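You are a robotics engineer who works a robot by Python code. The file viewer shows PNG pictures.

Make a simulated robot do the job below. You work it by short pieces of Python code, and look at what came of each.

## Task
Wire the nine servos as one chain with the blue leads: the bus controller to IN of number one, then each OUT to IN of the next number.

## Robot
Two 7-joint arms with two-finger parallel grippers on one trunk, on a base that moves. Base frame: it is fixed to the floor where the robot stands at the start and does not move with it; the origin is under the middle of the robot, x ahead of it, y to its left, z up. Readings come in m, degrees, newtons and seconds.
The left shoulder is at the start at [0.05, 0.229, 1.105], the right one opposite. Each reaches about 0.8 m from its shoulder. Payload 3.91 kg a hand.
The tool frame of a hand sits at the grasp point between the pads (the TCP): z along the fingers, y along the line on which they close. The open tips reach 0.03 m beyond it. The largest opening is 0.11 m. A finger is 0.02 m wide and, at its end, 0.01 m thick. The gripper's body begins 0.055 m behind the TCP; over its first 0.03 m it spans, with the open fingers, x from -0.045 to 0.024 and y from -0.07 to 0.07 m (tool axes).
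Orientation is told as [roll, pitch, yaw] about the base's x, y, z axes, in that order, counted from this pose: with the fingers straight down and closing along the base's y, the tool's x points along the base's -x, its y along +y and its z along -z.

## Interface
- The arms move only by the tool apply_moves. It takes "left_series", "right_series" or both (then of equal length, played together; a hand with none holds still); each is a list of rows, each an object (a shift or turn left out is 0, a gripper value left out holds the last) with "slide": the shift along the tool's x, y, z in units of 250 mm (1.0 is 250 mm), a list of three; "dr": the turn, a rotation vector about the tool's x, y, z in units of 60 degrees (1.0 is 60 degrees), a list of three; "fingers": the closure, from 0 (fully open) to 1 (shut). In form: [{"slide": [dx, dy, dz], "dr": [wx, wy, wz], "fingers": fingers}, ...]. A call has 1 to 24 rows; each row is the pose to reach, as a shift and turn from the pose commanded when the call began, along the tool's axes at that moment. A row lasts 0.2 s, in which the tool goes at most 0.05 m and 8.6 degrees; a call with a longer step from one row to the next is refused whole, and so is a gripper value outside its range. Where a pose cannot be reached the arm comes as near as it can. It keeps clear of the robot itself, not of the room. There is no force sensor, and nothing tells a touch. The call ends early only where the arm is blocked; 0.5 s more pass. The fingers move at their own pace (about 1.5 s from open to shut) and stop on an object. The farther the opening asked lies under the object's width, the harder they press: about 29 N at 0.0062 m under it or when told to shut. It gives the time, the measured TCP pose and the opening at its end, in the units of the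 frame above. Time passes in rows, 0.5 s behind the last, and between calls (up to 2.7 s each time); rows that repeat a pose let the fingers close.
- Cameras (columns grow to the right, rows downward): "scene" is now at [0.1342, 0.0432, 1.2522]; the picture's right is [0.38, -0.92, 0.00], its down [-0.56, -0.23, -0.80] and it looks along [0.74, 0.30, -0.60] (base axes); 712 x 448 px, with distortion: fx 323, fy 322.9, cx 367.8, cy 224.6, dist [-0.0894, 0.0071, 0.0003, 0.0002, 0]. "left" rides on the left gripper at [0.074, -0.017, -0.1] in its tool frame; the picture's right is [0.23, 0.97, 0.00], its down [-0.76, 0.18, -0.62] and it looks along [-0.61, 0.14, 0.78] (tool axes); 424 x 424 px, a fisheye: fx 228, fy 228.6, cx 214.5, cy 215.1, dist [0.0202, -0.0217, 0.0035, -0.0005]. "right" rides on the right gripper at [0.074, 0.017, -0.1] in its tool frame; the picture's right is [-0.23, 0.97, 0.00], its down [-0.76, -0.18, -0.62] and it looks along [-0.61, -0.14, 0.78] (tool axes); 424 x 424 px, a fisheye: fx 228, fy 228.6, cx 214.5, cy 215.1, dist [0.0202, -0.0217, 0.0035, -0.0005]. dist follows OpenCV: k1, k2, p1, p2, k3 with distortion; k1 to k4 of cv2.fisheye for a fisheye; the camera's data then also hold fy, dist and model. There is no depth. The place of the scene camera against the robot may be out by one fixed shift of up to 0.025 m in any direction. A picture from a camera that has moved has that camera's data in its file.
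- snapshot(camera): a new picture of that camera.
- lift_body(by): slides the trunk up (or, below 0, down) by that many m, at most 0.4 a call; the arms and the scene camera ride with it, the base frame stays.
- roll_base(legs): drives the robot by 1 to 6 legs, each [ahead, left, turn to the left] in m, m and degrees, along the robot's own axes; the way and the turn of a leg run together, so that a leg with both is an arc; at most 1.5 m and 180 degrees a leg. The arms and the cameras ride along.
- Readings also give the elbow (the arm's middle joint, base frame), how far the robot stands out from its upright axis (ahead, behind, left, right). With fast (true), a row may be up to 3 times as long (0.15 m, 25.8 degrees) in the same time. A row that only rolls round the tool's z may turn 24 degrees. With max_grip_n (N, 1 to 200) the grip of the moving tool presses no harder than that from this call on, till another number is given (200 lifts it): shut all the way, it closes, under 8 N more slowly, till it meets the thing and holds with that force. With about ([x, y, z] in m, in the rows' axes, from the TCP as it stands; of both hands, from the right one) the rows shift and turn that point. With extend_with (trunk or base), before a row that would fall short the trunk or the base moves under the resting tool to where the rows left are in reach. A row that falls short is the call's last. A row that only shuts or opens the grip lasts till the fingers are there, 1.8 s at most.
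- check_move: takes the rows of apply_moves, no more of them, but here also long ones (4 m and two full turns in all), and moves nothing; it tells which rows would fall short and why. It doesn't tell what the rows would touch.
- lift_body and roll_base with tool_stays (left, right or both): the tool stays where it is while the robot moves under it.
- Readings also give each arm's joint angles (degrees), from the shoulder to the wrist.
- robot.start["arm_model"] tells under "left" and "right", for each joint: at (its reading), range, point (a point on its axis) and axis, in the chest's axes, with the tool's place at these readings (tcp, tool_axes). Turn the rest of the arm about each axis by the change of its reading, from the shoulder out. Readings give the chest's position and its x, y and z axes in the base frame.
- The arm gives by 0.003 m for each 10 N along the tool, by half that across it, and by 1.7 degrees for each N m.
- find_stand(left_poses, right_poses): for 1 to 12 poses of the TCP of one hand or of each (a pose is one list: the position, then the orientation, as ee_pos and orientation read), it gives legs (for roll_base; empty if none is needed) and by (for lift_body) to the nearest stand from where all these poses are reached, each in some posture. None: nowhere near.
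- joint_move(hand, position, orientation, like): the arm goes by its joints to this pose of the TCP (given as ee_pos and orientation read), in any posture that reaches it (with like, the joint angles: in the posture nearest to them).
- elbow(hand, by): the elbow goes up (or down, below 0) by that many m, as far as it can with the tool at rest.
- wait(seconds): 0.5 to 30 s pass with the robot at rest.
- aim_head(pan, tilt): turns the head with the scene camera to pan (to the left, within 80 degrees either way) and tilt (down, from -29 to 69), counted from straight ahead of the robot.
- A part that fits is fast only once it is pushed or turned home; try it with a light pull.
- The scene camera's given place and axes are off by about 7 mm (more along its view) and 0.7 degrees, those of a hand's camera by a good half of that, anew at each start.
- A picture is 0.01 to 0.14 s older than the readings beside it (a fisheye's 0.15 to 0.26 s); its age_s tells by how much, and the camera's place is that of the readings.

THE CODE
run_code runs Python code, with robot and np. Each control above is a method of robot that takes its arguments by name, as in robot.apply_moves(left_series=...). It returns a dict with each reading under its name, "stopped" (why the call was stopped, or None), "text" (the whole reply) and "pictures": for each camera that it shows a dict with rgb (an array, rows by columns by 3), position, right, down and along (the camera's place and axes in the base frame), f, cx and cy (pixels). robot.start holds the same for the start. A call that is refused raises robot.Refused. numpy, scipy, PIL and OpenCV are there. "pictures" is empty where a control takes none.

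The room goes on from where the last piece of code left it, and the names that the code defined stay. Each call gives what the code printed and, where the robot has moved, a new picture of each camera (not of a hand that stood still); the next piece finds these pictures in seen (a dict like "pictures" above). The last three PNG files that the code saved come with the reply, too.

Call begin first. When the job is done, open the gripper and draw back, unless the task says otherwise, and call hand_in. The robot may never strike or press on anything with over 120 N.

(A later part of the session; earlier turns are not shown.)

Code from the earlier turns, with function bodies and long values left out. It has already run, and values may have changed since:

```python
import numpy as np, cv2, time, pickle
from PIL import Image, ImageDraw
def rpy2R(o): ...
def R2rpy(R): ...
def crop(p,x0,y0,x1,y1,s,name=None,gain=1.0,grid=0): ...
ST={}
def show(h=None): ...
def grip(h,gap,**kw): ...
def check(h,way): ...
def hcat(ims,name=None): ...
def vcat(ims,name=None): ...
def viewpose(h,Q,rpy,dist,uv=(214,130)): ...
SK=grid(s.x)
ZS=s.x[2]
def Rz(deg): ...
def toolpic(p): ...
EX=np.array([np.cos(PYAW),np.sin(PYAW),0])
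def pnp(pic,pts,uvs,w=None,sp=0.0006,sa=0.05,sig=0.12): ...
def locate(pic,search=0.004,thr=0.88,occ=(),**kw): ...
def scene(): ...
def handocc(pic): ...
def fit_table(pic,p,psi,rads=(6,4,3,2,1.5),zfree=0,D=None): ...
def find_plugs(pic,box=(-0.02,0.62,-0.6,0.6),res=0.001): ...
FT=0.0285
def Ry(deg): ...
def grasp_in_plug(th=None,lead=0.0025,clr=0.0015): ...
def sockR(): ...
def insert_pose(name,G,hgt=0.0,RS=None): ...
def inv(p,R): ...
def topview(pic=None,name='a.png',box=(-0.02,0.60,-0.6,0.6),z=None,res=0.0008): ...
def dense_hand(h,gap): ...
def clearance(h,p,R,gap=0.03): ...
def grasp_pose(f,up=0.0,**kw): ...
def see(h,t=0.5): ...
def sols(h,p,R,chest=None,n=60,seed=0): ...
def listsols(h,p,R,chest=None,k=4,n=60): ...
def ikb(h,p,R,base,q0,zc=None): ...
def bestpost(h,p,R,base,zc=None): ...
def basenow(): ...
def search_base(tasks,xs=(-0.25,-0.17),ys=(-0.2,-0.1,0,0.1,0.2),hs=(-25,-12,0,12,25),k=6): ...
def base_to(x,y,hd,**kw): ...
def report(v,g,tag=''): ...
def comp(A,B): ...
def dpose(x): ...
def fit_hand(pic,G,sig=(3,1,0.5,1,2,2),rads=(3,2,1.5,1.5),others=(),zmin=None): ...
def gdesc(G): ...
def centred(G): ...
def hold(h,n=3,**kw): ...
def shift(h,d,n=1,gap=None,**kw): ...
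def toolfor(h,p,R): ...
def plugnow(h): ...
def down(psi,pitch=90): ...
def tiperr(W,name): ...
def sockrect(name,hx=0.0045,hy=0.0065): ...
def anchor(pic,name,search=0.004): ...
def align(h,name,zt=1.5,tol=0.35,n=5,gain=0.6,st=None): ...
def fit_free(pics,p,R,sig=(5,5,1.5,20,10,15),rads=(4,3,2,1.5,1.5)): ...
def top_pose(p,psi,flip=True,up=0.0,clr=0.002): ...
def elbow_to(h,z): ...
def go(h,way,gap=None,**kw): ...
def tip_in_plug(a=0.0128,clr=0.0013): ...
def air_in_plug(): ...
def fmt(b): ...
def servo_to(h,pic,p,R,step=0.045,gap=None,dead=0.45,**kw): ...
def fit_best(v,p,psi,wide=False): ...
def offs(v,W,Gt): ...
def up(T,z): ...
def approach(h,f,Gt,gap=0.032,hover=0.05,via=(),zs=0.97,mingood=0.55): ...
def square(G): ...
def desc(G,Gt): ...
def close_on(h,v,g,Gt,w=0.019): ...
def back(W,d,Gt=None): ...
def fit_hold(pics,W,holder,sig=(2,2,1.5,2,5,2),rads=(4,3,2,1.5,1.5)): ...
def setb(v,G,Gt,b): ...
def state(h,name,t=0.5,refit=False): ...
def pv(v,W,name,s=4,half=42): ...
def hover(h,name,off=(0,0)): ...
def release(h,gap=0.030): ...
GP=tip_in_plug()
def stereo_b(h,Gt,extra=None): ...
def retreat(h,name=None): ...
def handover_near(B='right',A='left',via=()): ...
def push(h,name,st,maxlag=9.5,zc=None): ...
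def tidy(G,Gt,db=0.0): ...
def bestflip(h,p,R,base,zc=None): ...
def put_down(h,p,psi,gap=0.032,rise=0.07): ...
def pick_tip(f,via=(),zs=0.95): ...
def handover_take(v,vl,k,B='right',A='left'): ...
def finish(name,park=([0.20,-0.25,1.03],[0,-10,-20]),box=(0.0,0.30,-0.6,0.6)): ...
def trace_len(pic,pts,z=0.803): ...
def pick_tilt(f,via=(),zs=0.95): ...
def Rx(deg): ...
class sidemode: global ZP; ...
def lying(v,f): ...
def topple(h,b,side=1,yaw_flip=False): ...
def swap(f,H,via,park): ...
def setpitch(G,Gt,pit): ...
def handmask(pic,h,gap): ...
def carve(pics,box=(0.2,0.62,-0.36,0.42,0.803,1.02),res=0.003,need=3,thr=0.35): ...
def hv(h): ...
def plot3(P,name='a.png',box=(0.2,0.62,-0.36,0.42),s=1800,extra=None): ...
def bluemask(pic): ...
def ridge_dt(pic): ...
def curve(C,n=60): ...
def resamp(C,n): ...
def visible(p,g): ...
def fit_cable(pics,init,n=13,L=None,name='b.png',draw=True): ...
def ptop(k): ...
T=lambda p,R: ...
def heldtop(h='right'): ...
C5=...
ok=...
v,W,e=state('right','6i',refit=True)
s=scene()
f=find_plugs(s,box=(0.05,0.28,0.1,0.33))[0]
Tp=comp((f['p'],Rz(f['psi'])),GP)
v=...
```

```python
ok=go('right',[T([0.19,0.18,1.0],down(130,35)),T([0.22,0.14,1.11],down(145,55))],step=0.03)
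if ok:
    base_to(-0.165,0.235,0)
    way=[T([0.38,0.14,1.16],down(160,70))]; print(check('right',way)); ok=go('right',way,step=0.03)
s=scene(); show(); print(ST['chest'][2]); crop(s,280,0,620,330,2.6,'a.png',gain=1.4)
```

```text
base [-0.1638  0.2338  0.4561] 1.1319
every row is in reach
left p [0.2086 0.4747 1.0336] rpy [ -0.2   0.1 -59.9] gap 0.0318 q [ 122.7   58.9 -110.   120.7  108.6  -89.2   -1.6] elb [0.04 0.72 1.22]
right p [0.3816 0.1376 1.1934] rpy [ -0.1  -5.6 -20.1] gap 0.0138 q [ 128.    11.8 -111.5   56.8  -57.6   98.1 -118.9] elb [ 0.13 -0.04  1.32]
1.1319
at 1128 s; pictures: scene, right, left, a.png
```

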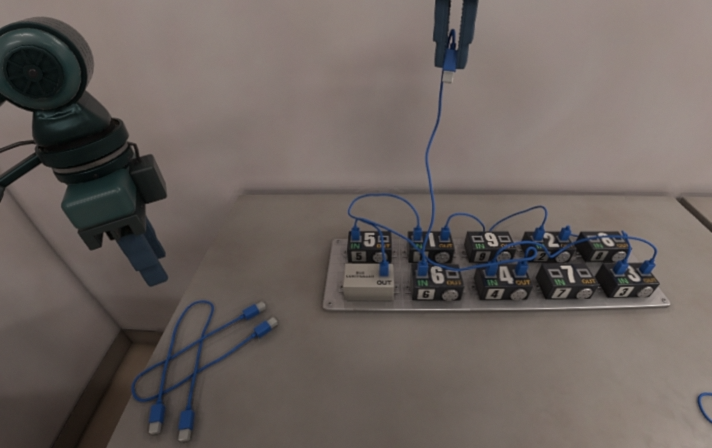

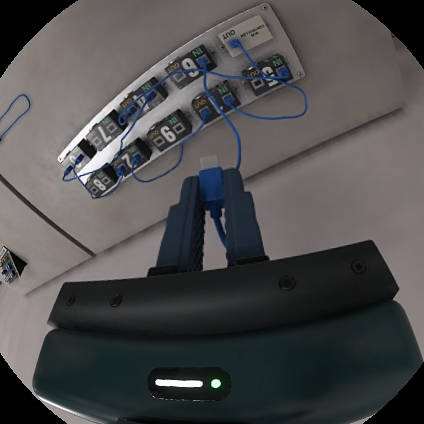

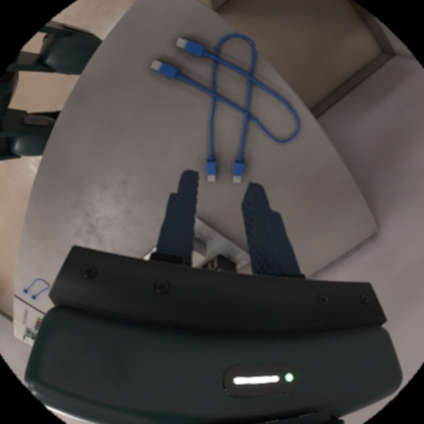

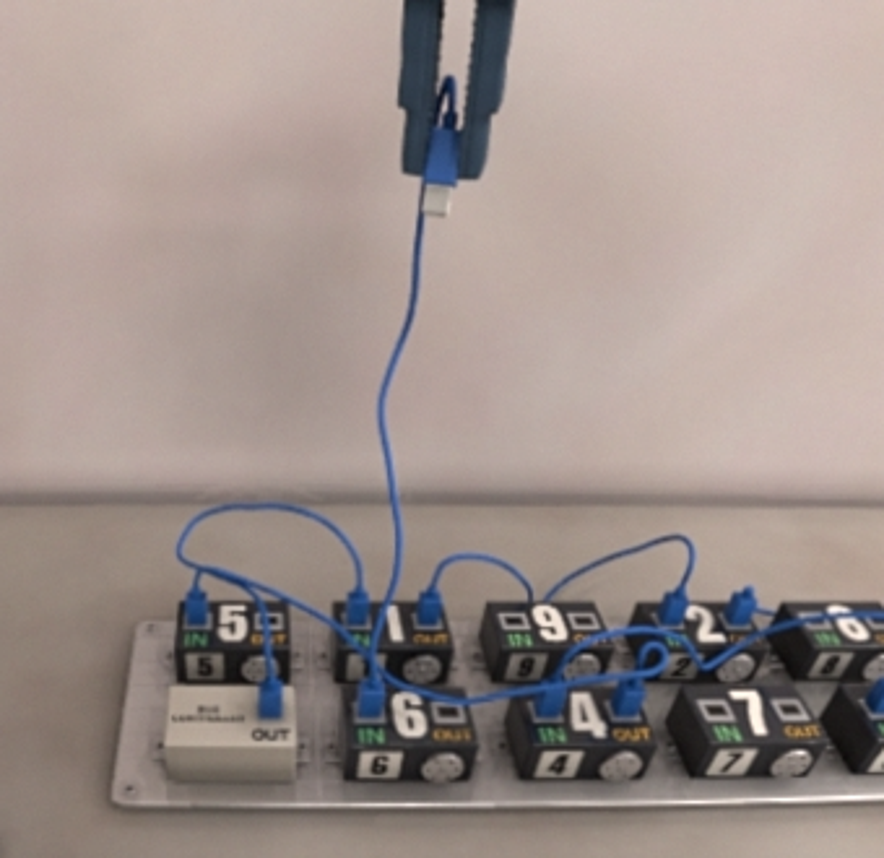

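```python
way=[T([0.49,0.12,1.10],down(175,90)),T([0.57,0.11,1.0],down(179,95)),T([0.57,0.12,0.93],down(179,95))]; print(check('right',way))
ok=go('right',way,step=0.03); s=scene(); I1=crop(s,300,100,620,330,2.6,gain=1.4)
if ok: ok=go('right',[T([0.53,0.17,0.96],down(179,92)),T([0.445,0.21,0.95],down(179))],step=0.025)
v=hv('right'); s=scene(); show(); hcat([I1,crop(v,0,0,424,290,2,gain=1.4)],'a.png')
```

```text
every row is in reach
left p [0.2086 0.4748 1.0336] rpy [ -0.2   0.1 -59.9] gap 0.0318 q [ 122.7   58.9 -109.9  120.7  108.6  -89.3   -1.6] elb [0.04 0.72 1.22]
right p [0.4374 0.2086 0.983 ] rpy [ -0.1 -25.9  -0.6] gap 0.0138 q [ 113.2    7.8 -122.7   75.2  -83.8   57.9 -112.7] elb [ 0.18 -0.02  1.24]
at 1135 s; pictures: scene, right, a.png
```

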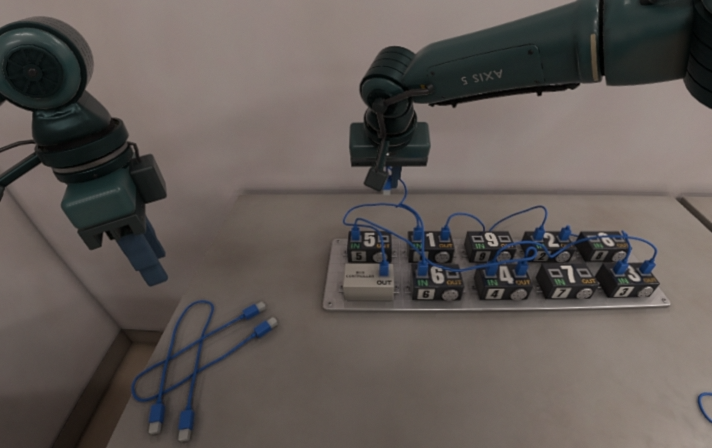

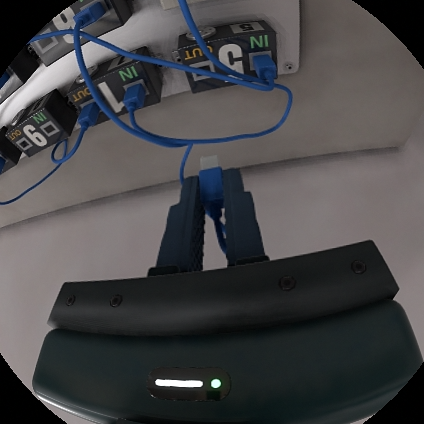

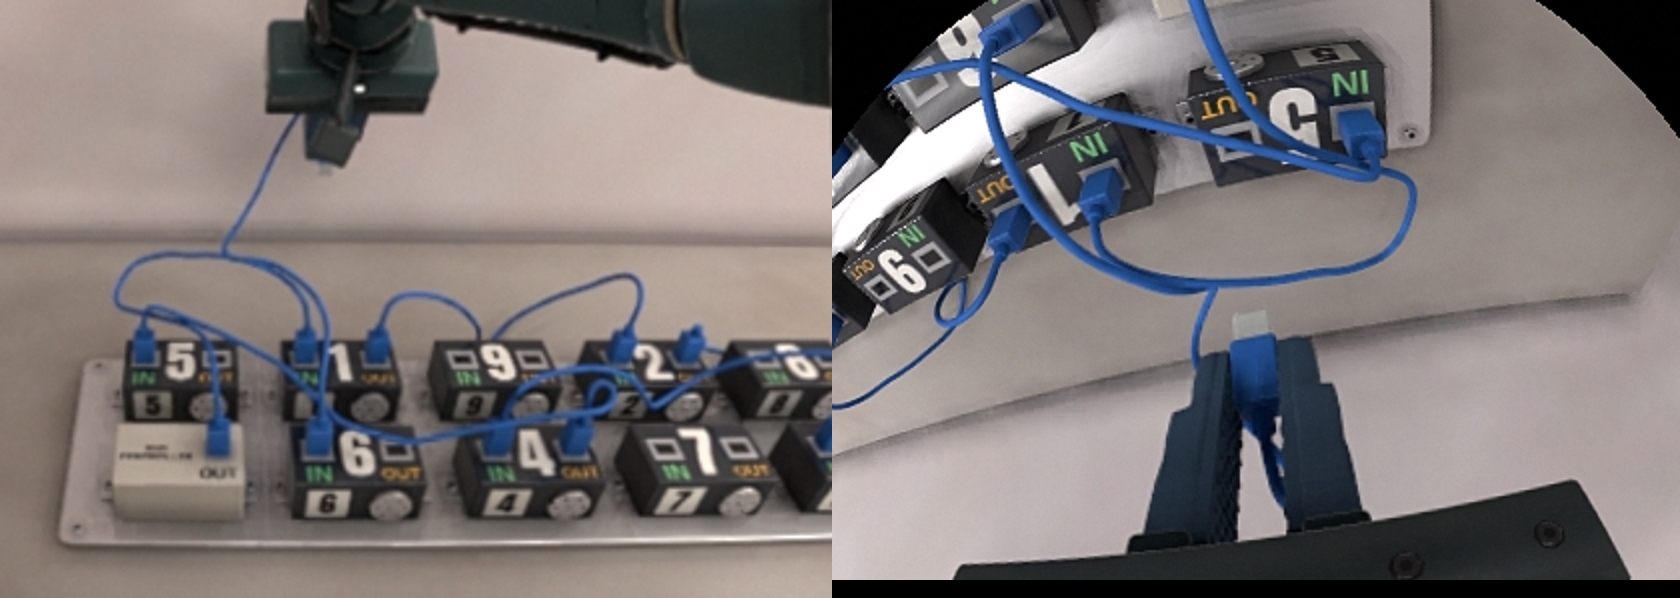

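```python
ok=go('right',[T([0.438,0.211,0.905],sockR()),T(SK['5o']+[0.002,0,0.032],sockR())],step=0.012)
print(ok); v,W,e=state('right','5o',refit=True); hcat([pv(v,W,'5o'),crop(v,90,50,330,290,3,gain=1.4)],'a.png'); show()
```

```text
True
  loc 8 tip [ 2.29  0.84 18.08] [ 0.25  0.46 -0.24] gap 0.0138  slip -0.16 good 0.46
left p [0.2086 0.4748 1.0336] rpy [ -0.2   0.1 -59.9] gap 0.0318 q [ 122.8   58.8 -109.9  120.6  108.7  -89.3   -1.6] elb [0.03 0.72 1.22]
right p [0.4214 0.2137 0.9114] rpy [  0.2 -25.   -1.4] gap 0.0138 q [ 108.2    5.5 -127.5   77.5  -89.    51.9 -104.3] elb [ 0.19 -0.01  1.22]
at 1138 s; pictures: scene, right, a.png
```

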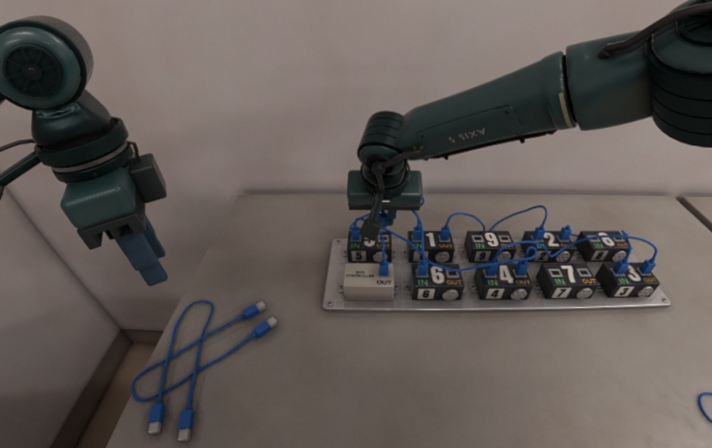

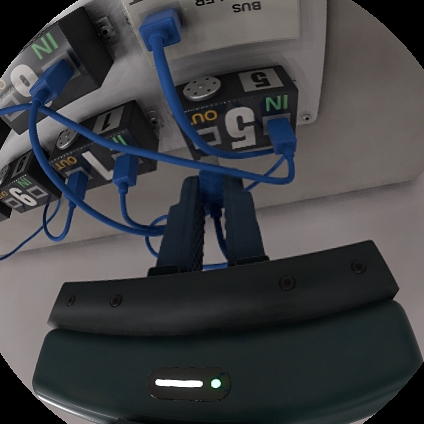

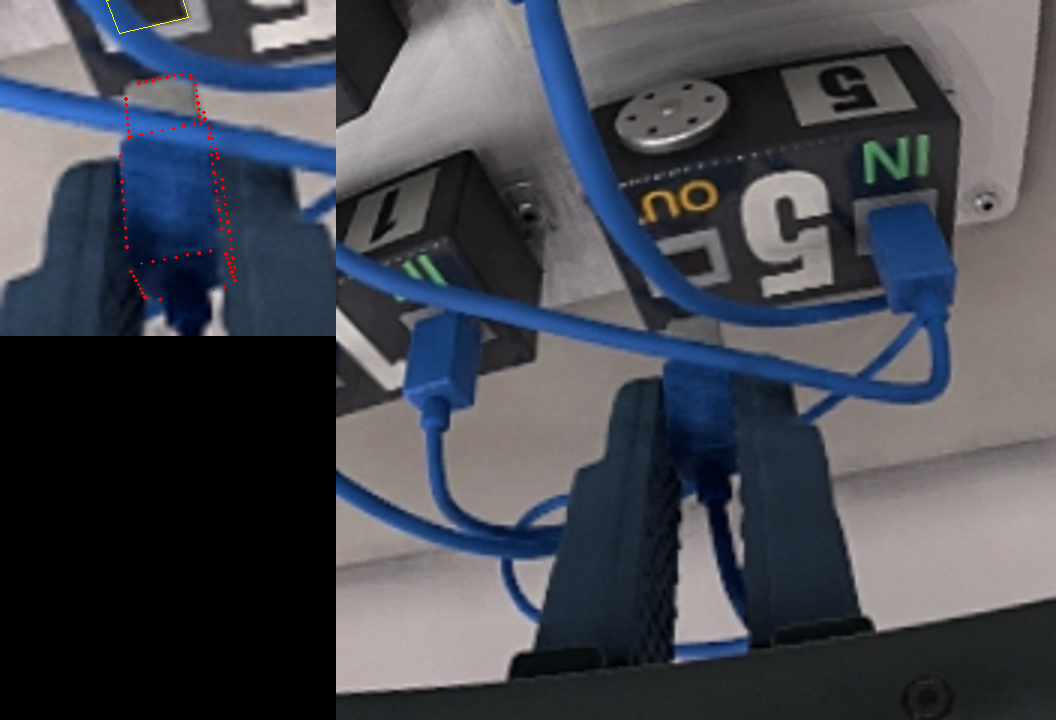

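```python
st=hover('right','5o'); v,W,e=st
p,R=viewpose('left',SK['5o']+[0,0.02,0.02],[-25,0,-75],0.27,uv=(215,120)); print(p,R2rpy(R)); 
t=check('left',[(p,R)]); print(t)
hcat([pv(v,W,'5o').resize((672,672),Image.BICUBIC),crop(v,90,50,330,290,2.8,gain=1.4)],'a.png')
```

```text
loc 8 tip [-0.73 -0.62 11.04] [-0.31 -0.08  0.19] gap 0.0138  slip 0.27 good 0.27
  loc 6 tip [ 0.42 -0.68  3.3 ] [-0.28 -0.08  0.22] gap 0.0138  slip -0.15 good 0.41
  loc 6 tip [0.39 0.29 2.44] [-0.27 -0.11  0.19] gap 0.0138 
[0.496  0.2437 1.0121] [-25.   0. -75.]
left hand would fall short: row 1 (row 1: the arm is stretched; short by 0.1 m and 8.0 degrees; no clear posture reaches the last pose from here; it does with the base 0.141 m ahead and -0.141 to the left; with extend_with the robot looks for a place from which the rows are in reach)
at 1142 s; pictures: scene, right, a.png
```

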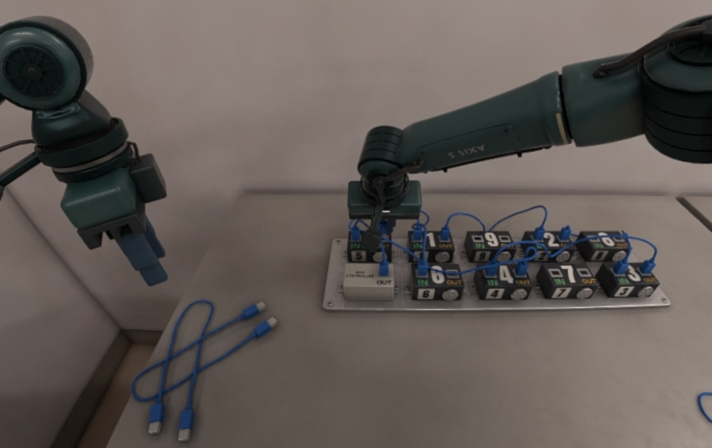

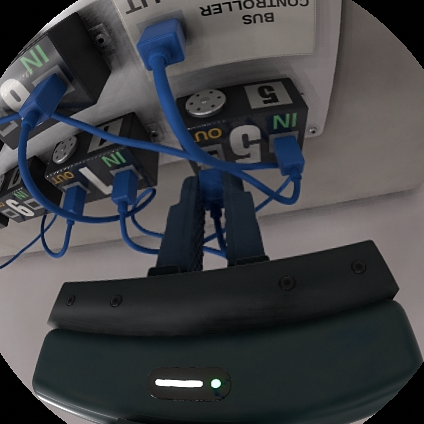

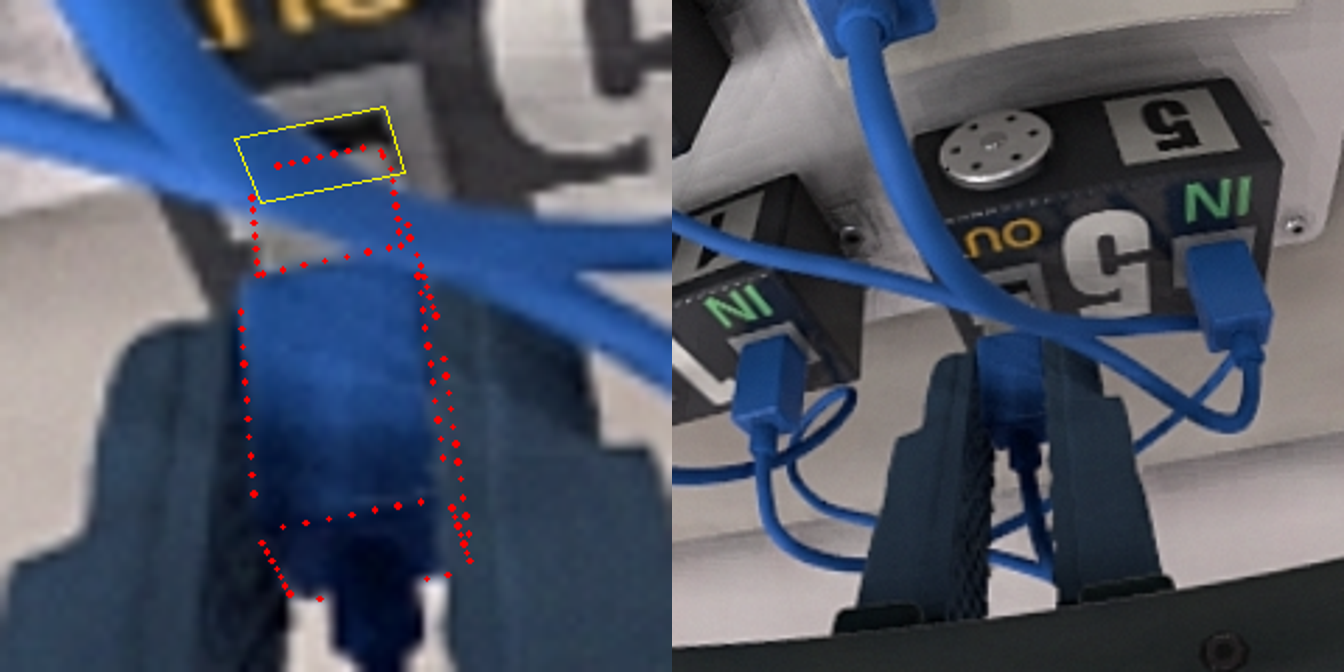

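```python
ok=push('right','5o',st); print(ok); v=see('right'); crop(v,90,50,330,290,3,'b.png',gain=1.6)
```

```text
loc 4 tip [-0.1   0.29 -1.71] [-0.45 -0.19  0.08] gap 0.0138  slip -0.23 good 0.30
  loc 4 tip [-0.08  0.07 -3.9 ] [-0.43 -0.03  0.09] gap 0.0138  slip 0.06 good 0.30
  loc 4 tip [-0.07  0.03 -6.79] [-0.44 -0.33  0.11] gap 0.0138  slip 0.01 good 0.30
  loc 4 tip [ 0.07 -0.03 -7.93] [-0.3  -0.45  0.17] gap 0.0138  slip 0.12 good 0.27
  loc 3 tip [-0.02  0.   -8.93] [-0.25 -0.5   0.18] gap 0.0138  slip 0.09 good 0.35
  loc 3 tip [ -0.05  -0.05 -12.81] [-0.19 -0.48  0.21] gap 0.0138  slip 0.05 good 0.15
  loc 3 tip [ -0.02  -0.03 -12.85] [-0.19 -0.56  0.12] gap 0.0138  slip 0.12 good 0.10
lag 8.7 depth -12.97 home True
  loc 3 tip [ -0.06  -0.06 -12.82] [-0.19  0.23  0.21] gap 0.0138  slip 0.23 good 0.21
holds under a light pull True
True
at 1154 s; pictures: scene, right, a.png, b.png
```

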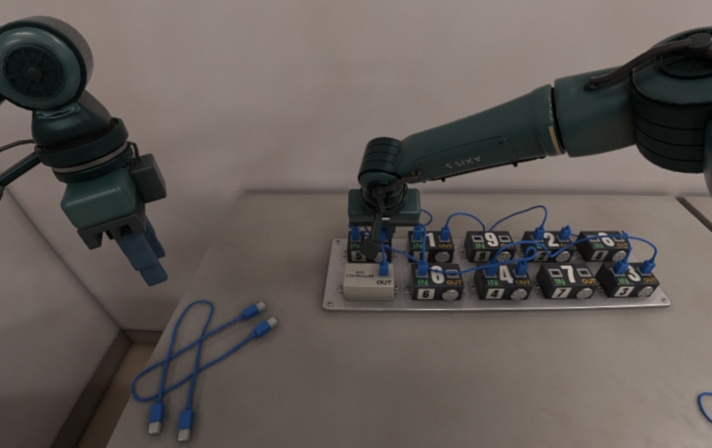

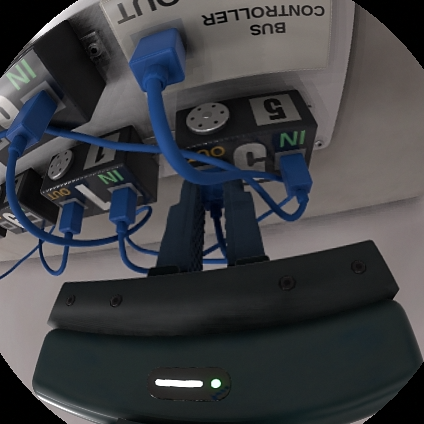

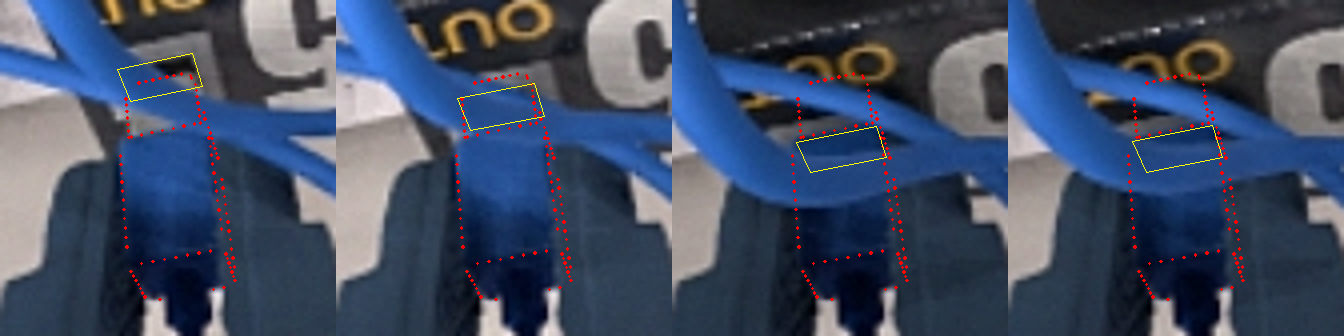

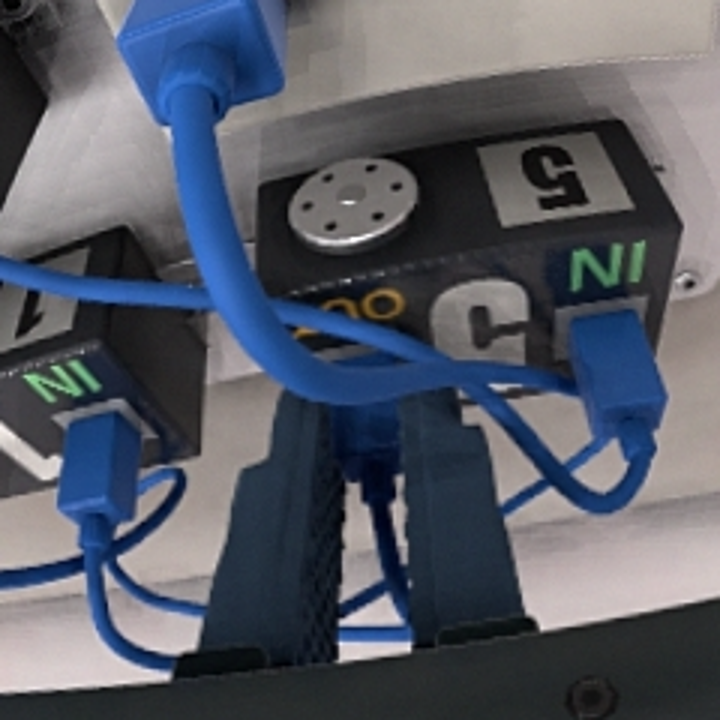

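```python
grip('right',0.026); z=ST['right']['R'][:,2]
shift('right',-z*0.035,4); v1=see('right'); shift('right',-z*0.05,3); v2=hv('right'); shift('right',-z*0.05,3)
V=[v2]
if go('right',[([0.26,0.08,1.03],[0,-10,10])]): V.append(hv('right'))
go('right',[([0.22,-0.03,1.03],[0,-10,-10])],gap=0.03); s=scene(); V+=[hv('right'),s]
C5=fit_cable(V,C5,n=17,L=0.39)
hcat([crop(v1,90,50,330,290,2.5,gain=1.6),crop(s,310,160,620,330,3.4,gain=1.4)],'a.png'); show()
```

```text
len 0.391
[[0.336, -0.018, 0.88], [0.343, -0.022, 0.9], [0.322, -0.021, 0.908], [0.321, -0.004, 0.894], [0.325, 0.018, 0.888], [0.324, 0.042, 0.881], [0.325, 0.067, 0.874], [0.325, 0.091, 0.865], [0.333, 0.113, 0.861], [0.343, 0.135, 0.862], [0.361, 0.154, 0.869], [0.379, 0.172, 0.877], [0.395, 0.194, 0.879], [0.405, 0.216, 0.885], [0.413, 0.237, 0.892], [0.422, 0.256, 0.898], [0.429, 0.265, 0.88]]
left p [0.208  0.4745 1.0326] rpy [ -0.2   0.1 -59.9] gap 0.0318 q [ 122.8   58.8 -109.9  120.6  108.7  -89.3   -1.6] elb [0.04 0.72 1.22]
right p [ 0.2209 -0.0306  1.0304] rpy [-0.  -9.8 -9.8] gap 0.0299 q [ 134.9   63.5 -123.2  125.6  -79.2   82.2 -113.1] elb [ 0.01 -0.26  1.23]
at 1162 s; pictures: scene, right, b.png, a.png
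```

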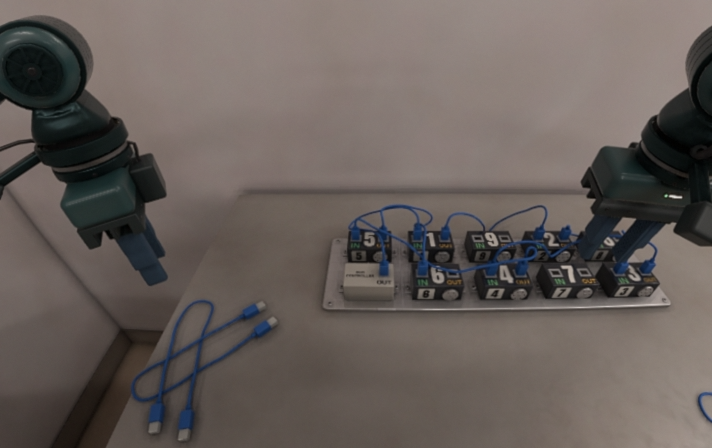

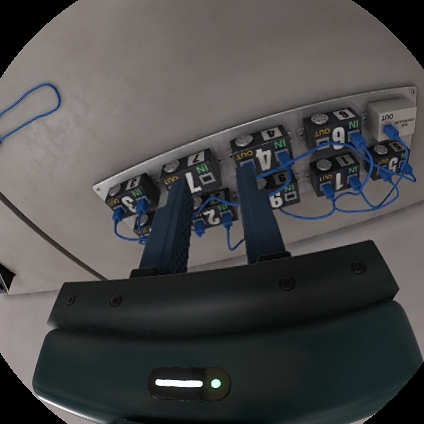

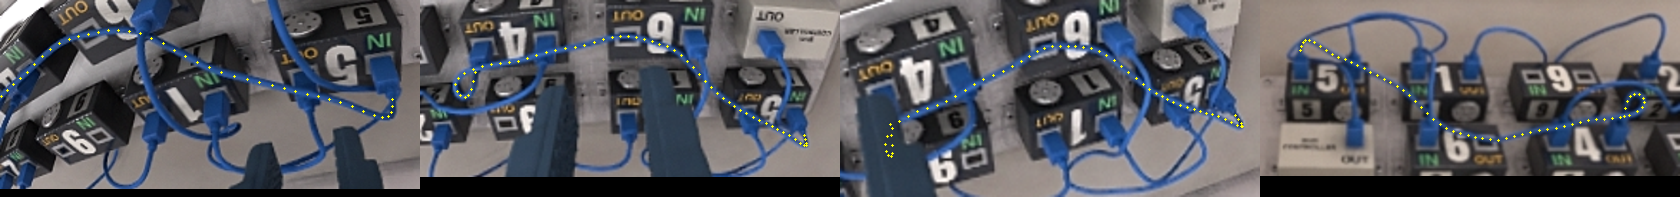

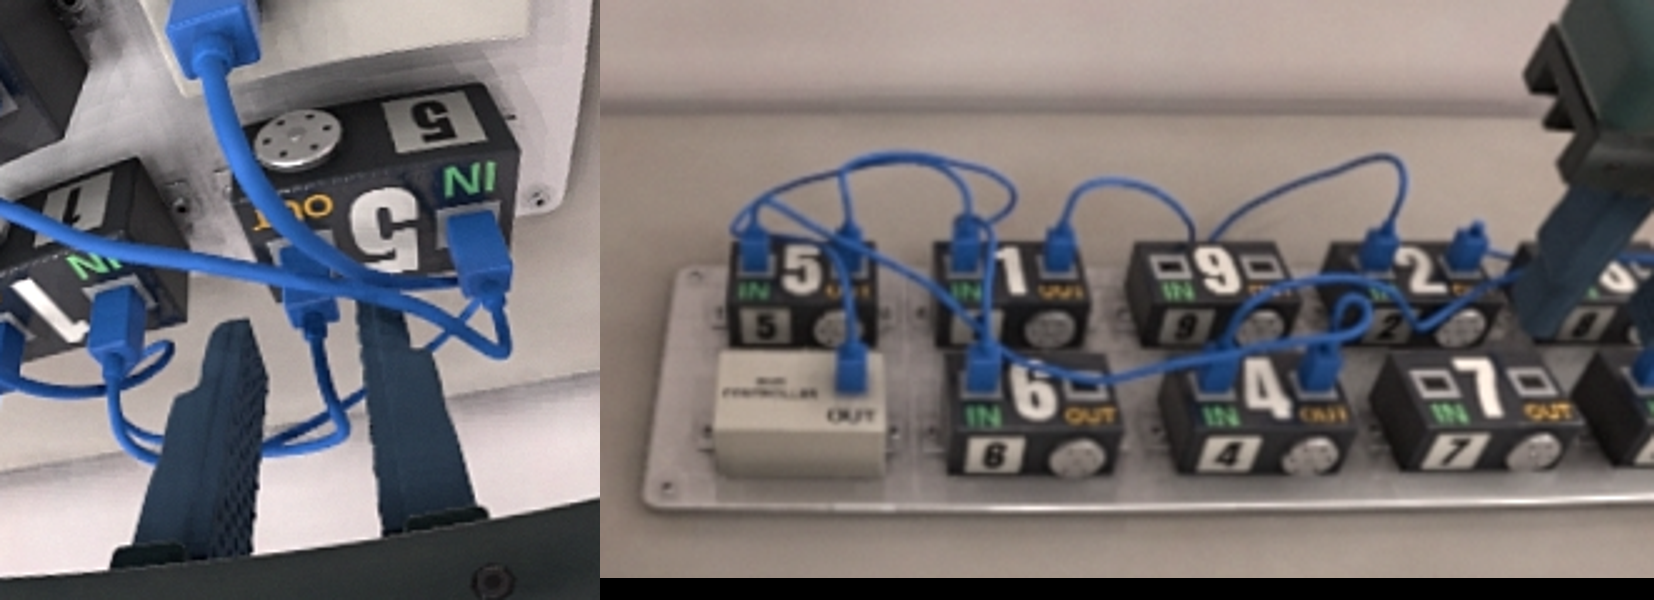

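```python
def tippose(tip,rpy):
    R=rpy2R(rpy); low=np.array([[0.01,0,FT],[-0.01,0,FT]])@R.T; p=np.array(tip,float)-R[:,2]*FT; p[2]=tip[2]-low[:,2].min(); return p,R
rp=[0,-22,0]
ok=go('right',[tippose([0.27,0.095,0.93],rp),tippose([0.285,0.095,0.856],rp)],gap=0.002,step=0.03)
v=see('right'); servo_to('right',v,*tippose([0.29,0.095,ZS+0.004],rp),step=0.005); v=see('right'); print(v['loc'],v['Tp'],tippose([0.29,0.095,ZS+0.004],rp)[0],clearance('right',v['Tp'],v['TR'],0.002))
ims=[crop(v,90,50,330,290,2,gain=1.5)]
shift('right',EX*0.05,6); v=see('right'); ims.append(crop(v,90,50,330,290,2,gain=1.5))
shift('right',EX*0.035+[0,0,0.012],5); v=see('right'); ims.append(crop(v,90,50,330,290,2,gain=1.5)); print(v['Tp'])
hcat(ims,'a.png')
```

```text
16 [0.2795 0.0956 0.8802] [0.2793 0.095  0.8806] [0.0111 0.1016 0.119 ]
[0.3648 0.0937 0.8931]
at 1170 s; pictures: scene, right, a.png
```

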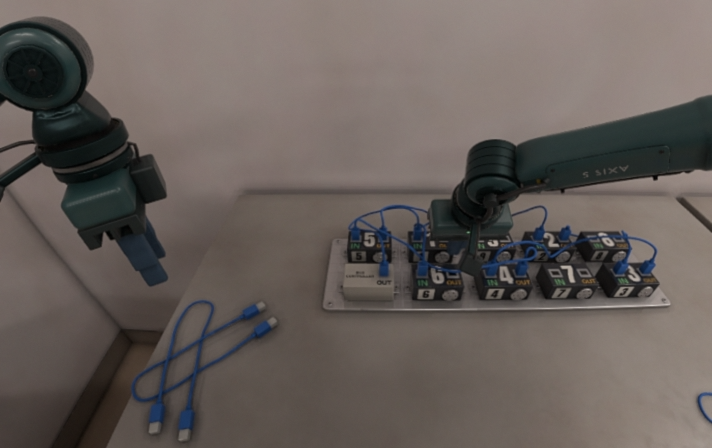

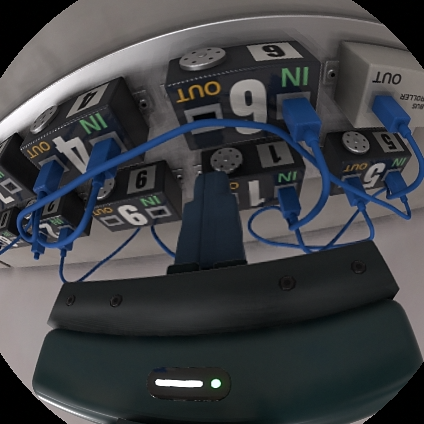

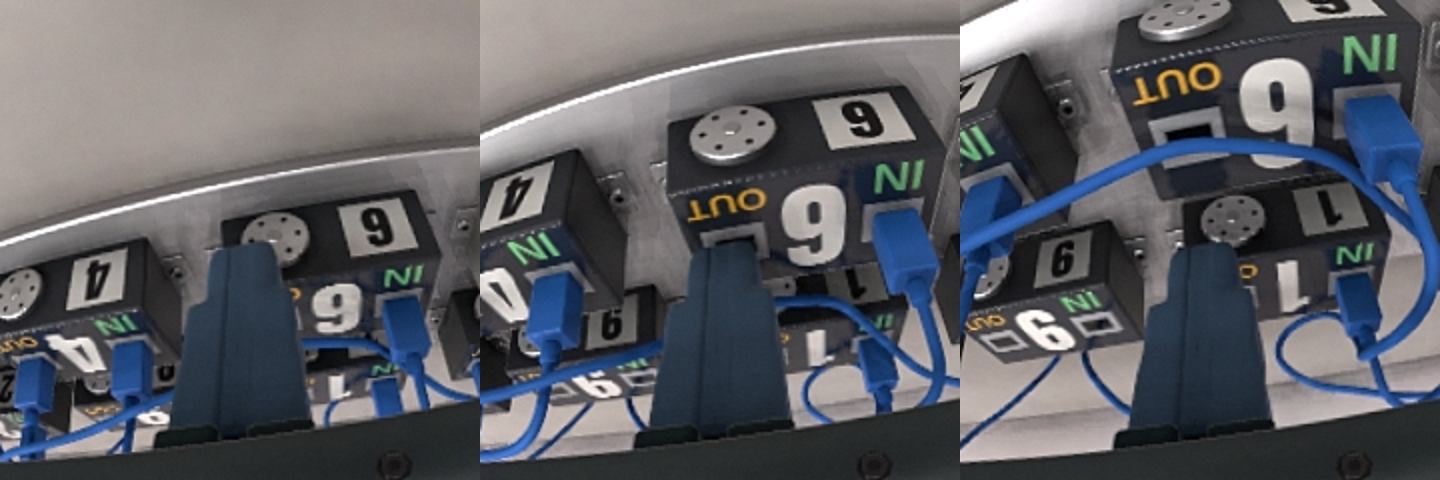

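```python
shift('right',[0.0,0,0.02],2); shift('right',[-0.02,0,0.07],3); V=[hv('right')]
ok=go('right',[([0.32,0.07,1.0],[0,0,-45]),([0.325,0.07,0.98],[0,0,-90])],gap=0.028); V.append(hv('right'))
s=scene(); V.append(s); print([v['loc'] for v in V])
C5=fit_cable(V,C5,n=17,L=0.39); show()
```

```text
[28, 13, 34]
len 0.391
[[0.336, -0.018, 0.88], [0.348, -0.03, 0.893], [0.329, -0.026, 0.898], [0.323, -0.004, 0.892], [0.323, 0.021, 0.889], [0.323, 0.046, 0.881], [0.325, 0.07, 0.874], [0.326, 0.093, 0.866], [0.334, 0.115, 0.861], [0.345, 0.136, 0.86], [0.361, 0.154, 0.867], [0.377, 0.171, 0.875], [0.392, 0.192, 0.88], [0.404, 0.215, 0.884], [0.414, 0.236, 0.89], [0.422, 0.256, 0.9], [0.429, 0.265, 0.88]]
left p [0.2079 0.4746 1.0326] rpy [ -0.2   0.1 -59.9] gap 0.0318 q [ 122.6   58.9 -110.   120.7  108.4  -89.1   -1.6] elb [0.03 0.72 1.22]
right p [0.3255 0.0702 0.9817] rpy [  0.3  -0.1 -89.9] gap 0.0279 q [ 119.4   32.3 -124.4   94.7  -65.9   71.8  -38.5] elb [ 0.13 -0.14  1.25]
at 1177 s; pictures: scene, right, b.png
```

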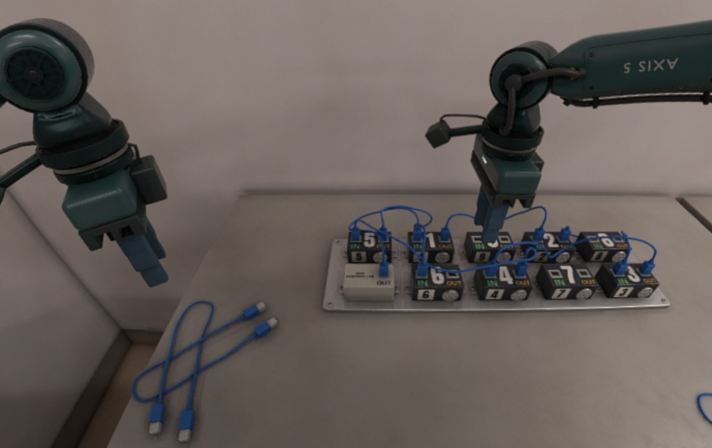

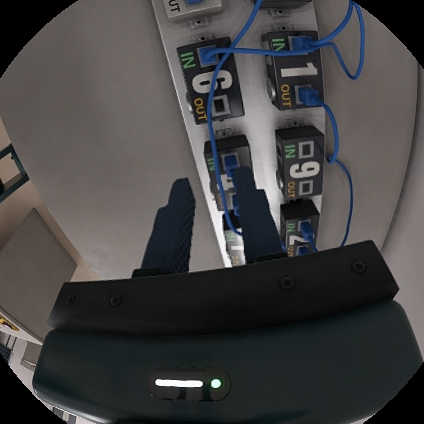

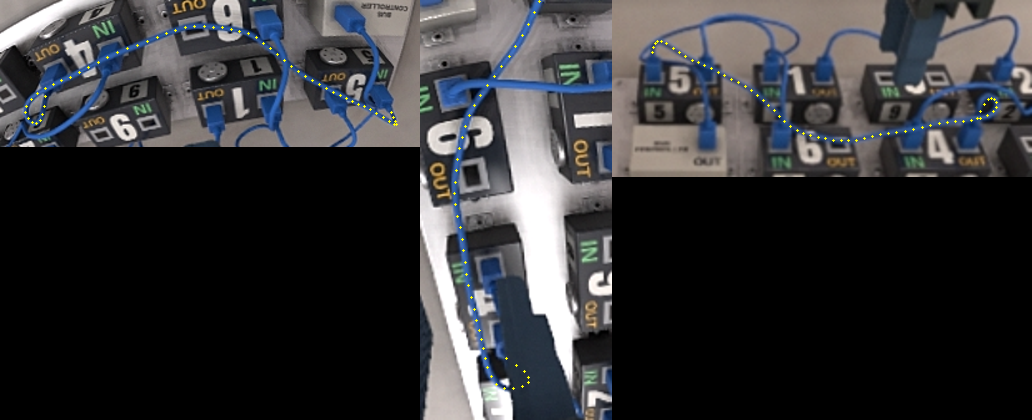

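```python
R=rpy2R([0,0,-90]); v=see('right'); servo_to('right',v,np.array([0.3255,0.085,0.92]),R,step=0.02)
v=see('right'); servo_to('right',v,np.array([0.3255,0.085,0.856+FT]),R,step=0.01); v=see('right'); print(v['loc'],v['Tp']); ims=[crop(v,90,50,330,290,2,gain=1.5)]
grip('right',0.008); grip('right',0.0005); print(ST['right']['gap'])
shift('right',[0.0,0.005,0.045],6); v=see('right'); ims.append(crop(v,90,50,330,290,2,gain=1.5))
shift('right',[0.055,0.005,0.005],6); v=see('right'); ims.append(crop(v,90,50,330,290,2,gain=1.5)); s=scene(); print(ST['right']['gap'])
vcat([hcat(ims),crop(s,310,160,620,330,3.4,gain=1.4)],'a.png')
```

```text
6 [0.3256 0.0855 0.8835]
0.0031
0.0031
at 1186 s; pictures: scene, right, a.png
```

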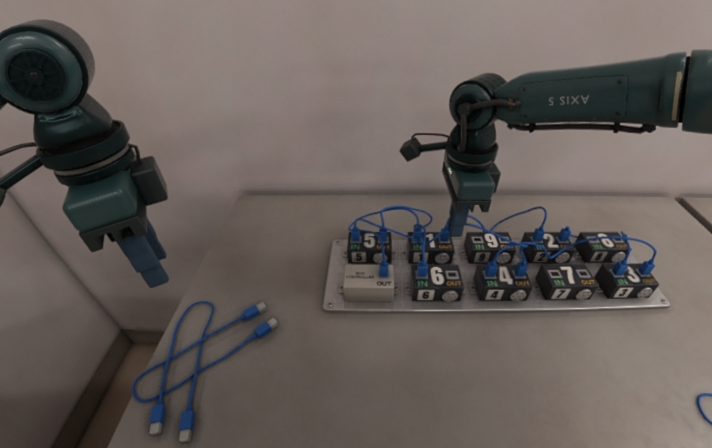

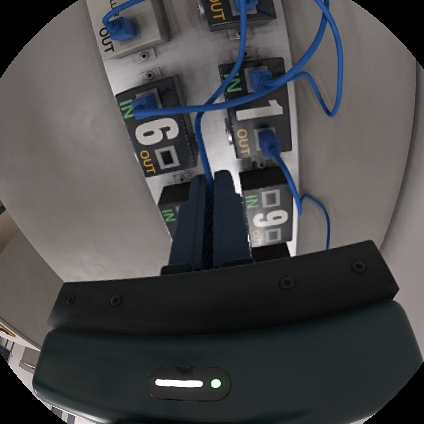

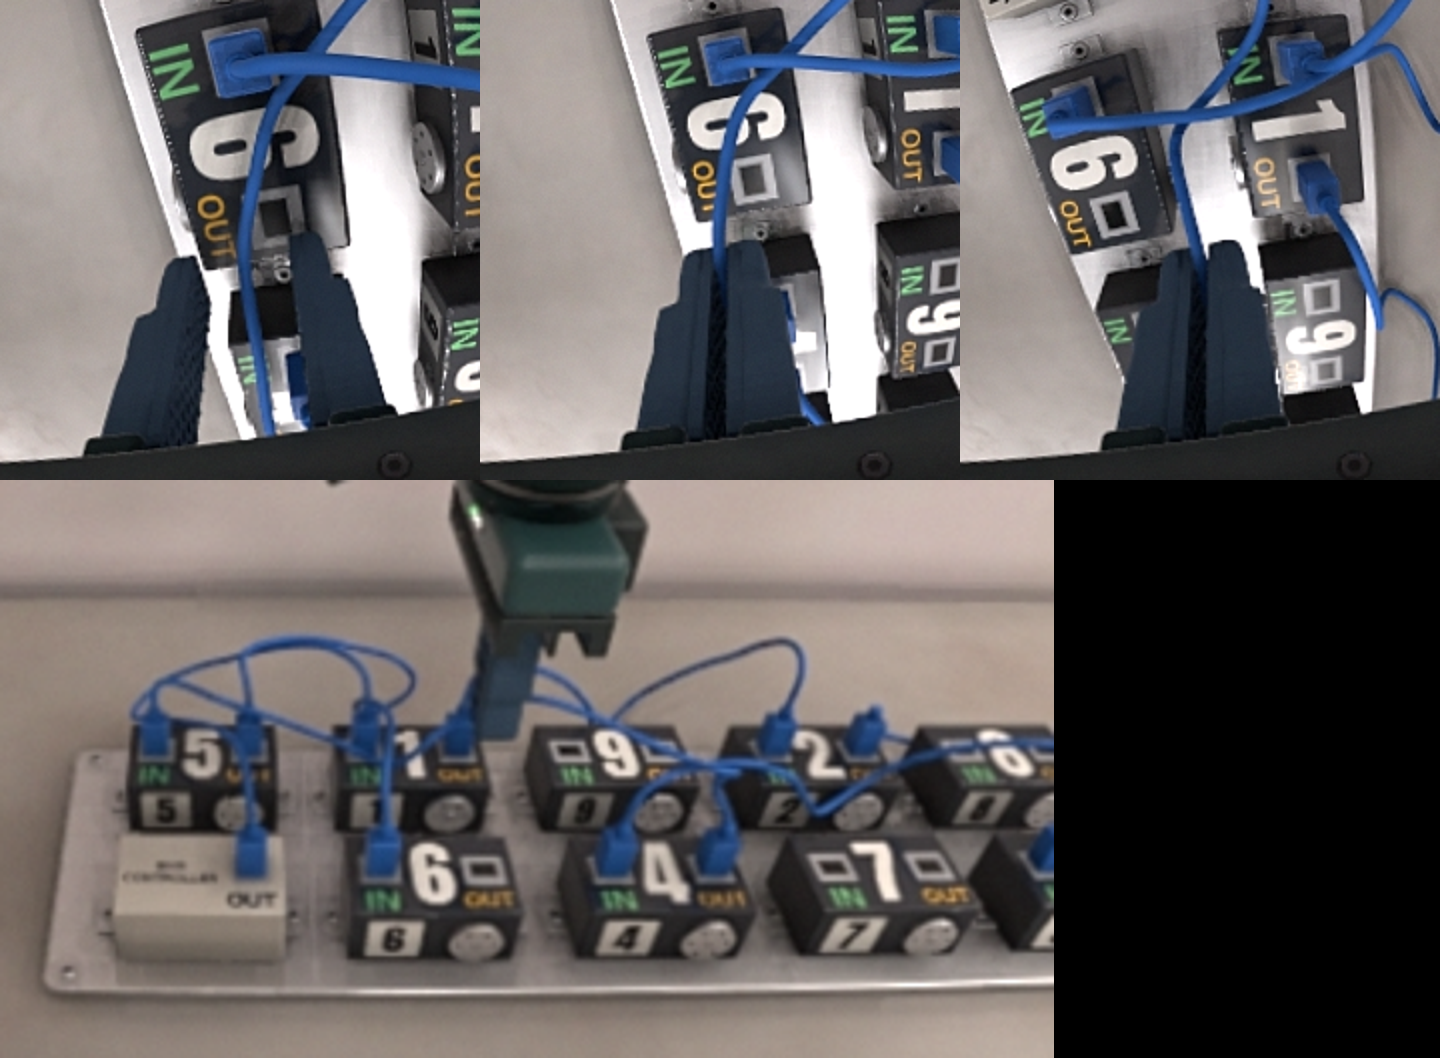

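```python
shift('right',[0.012,0.0,-0.01],3); shift('right',[0.0,0.0,-0.03],4); robot.wait(seconds=1.0)
grip('right',0.012); shift('right',[-0.003,0,0.09],6); V=[hv('right')]
go('right',[([0.30,0.06,1.02],[0,0,-45]),([0.26,0.04,1.03],[0,-10,10])],gap=0.03); V.append(hv('right'))
go('right',[([0.22,-0.05,1.03],[0,-10,-10])]); s=scene(); V+=[hv('right'),s]
C5=fit_cable(V,[ptop('4o'),(0.345,-0.025,0.90),(0.345,-0.01,0.91),(0.36,0.03,0.905),(0.365,0.09,0.885),(0.365,0.14,0.87),(0.395,0.19,0.88),(0.414,0.236,0.89),(0.422,0.256,0.9),ptop('5i')],n=17,L=0.39)
crop(s,310,160,680,330,3.4,'a.png',gain=1.4)
```

```text
len 0.391
[[0.336, -0.018, 0.88], [0.334, -0.016, 0.902], [0.327, -0.02, 0.923], [0.337, 0.004, 0.917], [0.332, 0.027, 0.908], [0.328, 0.053, 0.907], [0.328, 0.08, 0.904], [0.327, 0.106, 0.897], [0.33, 0.127, 0.883], [0.341, 0.149, 0.876], [0.361, 0.16, 0.877], [0.378, 0.174, 0.879], [0.392, 0.195, 0.884], [0.404, 0.217, 0.886], [0.413, 0.236, 0.892], [0.423, 0.254, 0.897], [0.429, 0.265, 0.88]]
at 1198 s; pictures: scene, right, b.png, a.png
```

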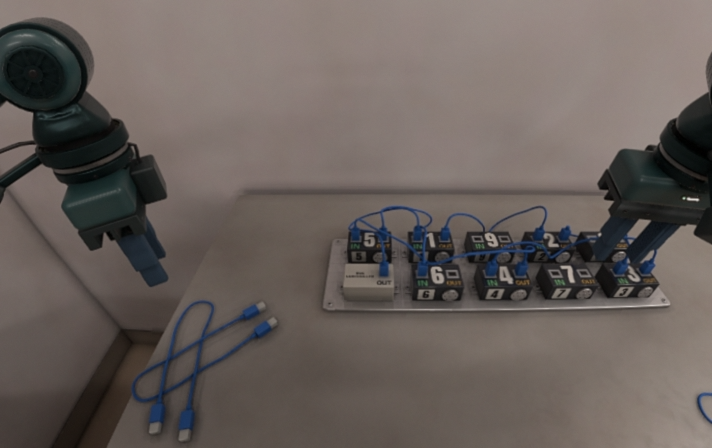

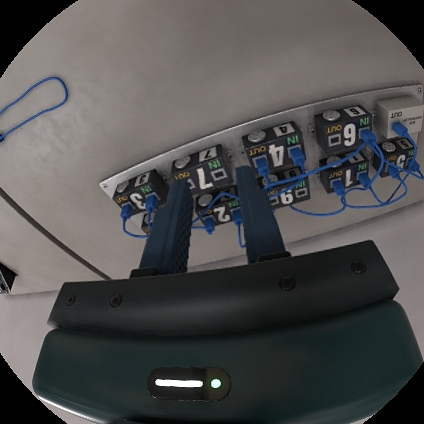

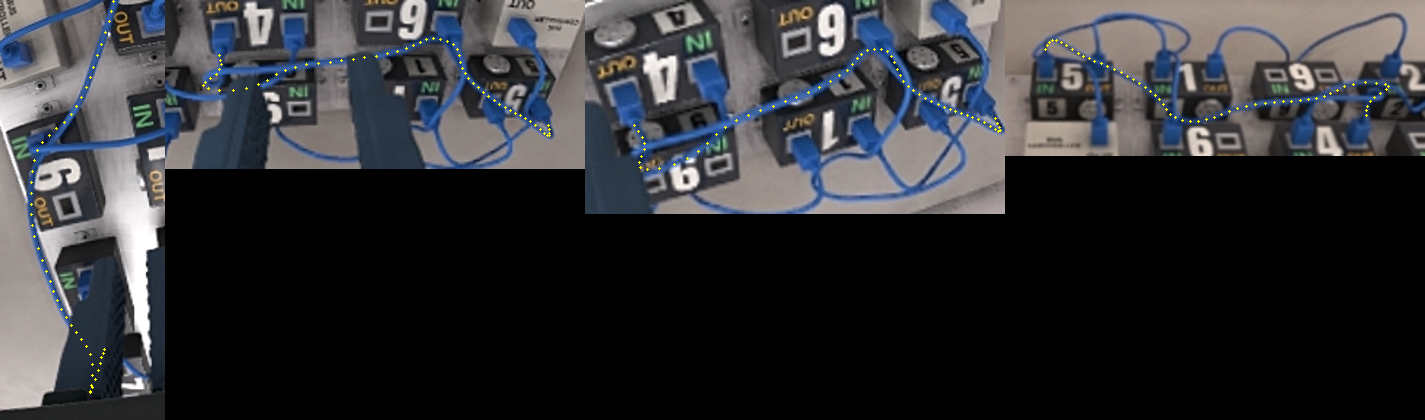

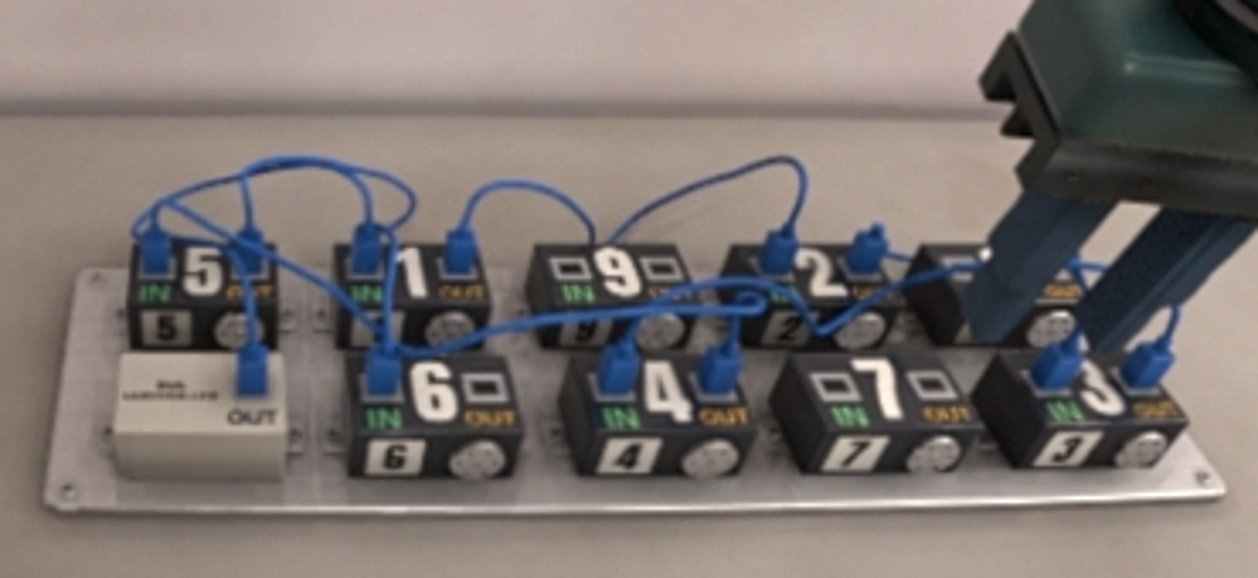

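```python
base_to(-0.25,0.235,0)
s=scene(); F=find_plugs(s,box=(0.03,0.33,0.36,0.58))
for f in F: print(f['p'],round(f['psi'],1),round(f['good'],2))
f=min(F,key=lambda f:np.linalg.norm(f['p'][:2]-[0.109,0.526]))
show()
r=pick_tip(f,via=[([0.12,0.50,1.0],[0,0,-20])]); print(r is not None); show()
```

```text
base [-0.2515  0.2343  0.4616] 1.1332
[0.2973 0.4311 0.8064] 305.6 0.95
[0.2654 0.4039 0.8064] 313.3 0.97
[0.1079 0.5256 0.8064] 196.0 0.63
[0.1028 0.4805 0.8064] 194.6 0.61
left p [0.119  0.4768 1.0324] rpy [ -0.2   0.1 -59.9] gap 0.0318 q [ 122.6   58.9 -110.   120.7  108.5  -89.2   -1.6] elb [-0.05  0.72  1.22]
right p [ 0.1316 -0.0489  1.0298] rpy [ 0.1 -9.8 -9.9] gap 0.0297 q [ 125.5   69.2 -112.4  125.4  -82.7   87.7 -115.6] elb [-0.09 -0.28  1.2 ]
posture (21, [85, 69, -108, 123, 76, -72, 72])
hover 0 [0.1086 0.5252 0.8064] 195.3 0.65
 at 0.014 0 [0.1087 0.525  0.8064] 195.1 0.73 [ 0.  -1.4 15.   0.1 -0.2 -0.1]
 at 0.0 0 [0.1084 0.5254 0.8064] 195.1 0.68 [-1.5  0.   0.3 -0.  -0.2 -0.1]
 again 0.68 [ 0.6  0.4 -0.1  0.   0.   0.1]
closed gap 0.0105 in hand [-1.39 -0.32  0.29  0.05  0.34  0.31] 0.82
True
left p [0.0949 0.5221 0.8304] rpy [ 0.  0. 15.] gap 0.0105 q [ 100.4   66.4 -125.5  123.5   78.6  -66.1   72.7] elb [-0.07  0.74  1.15]
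right p [ 0.1312 -0.0491  1.0295] rpy [ 0.1 -9.7 -9.9] gap 0.0297 q [ 125.6   69.2 -112.3  125.3  -82.5   87.9 -115.7] elb [-0.09 -0.28  1.2 ]
at 1209 s; pictures: scene, right, left, a.png
```

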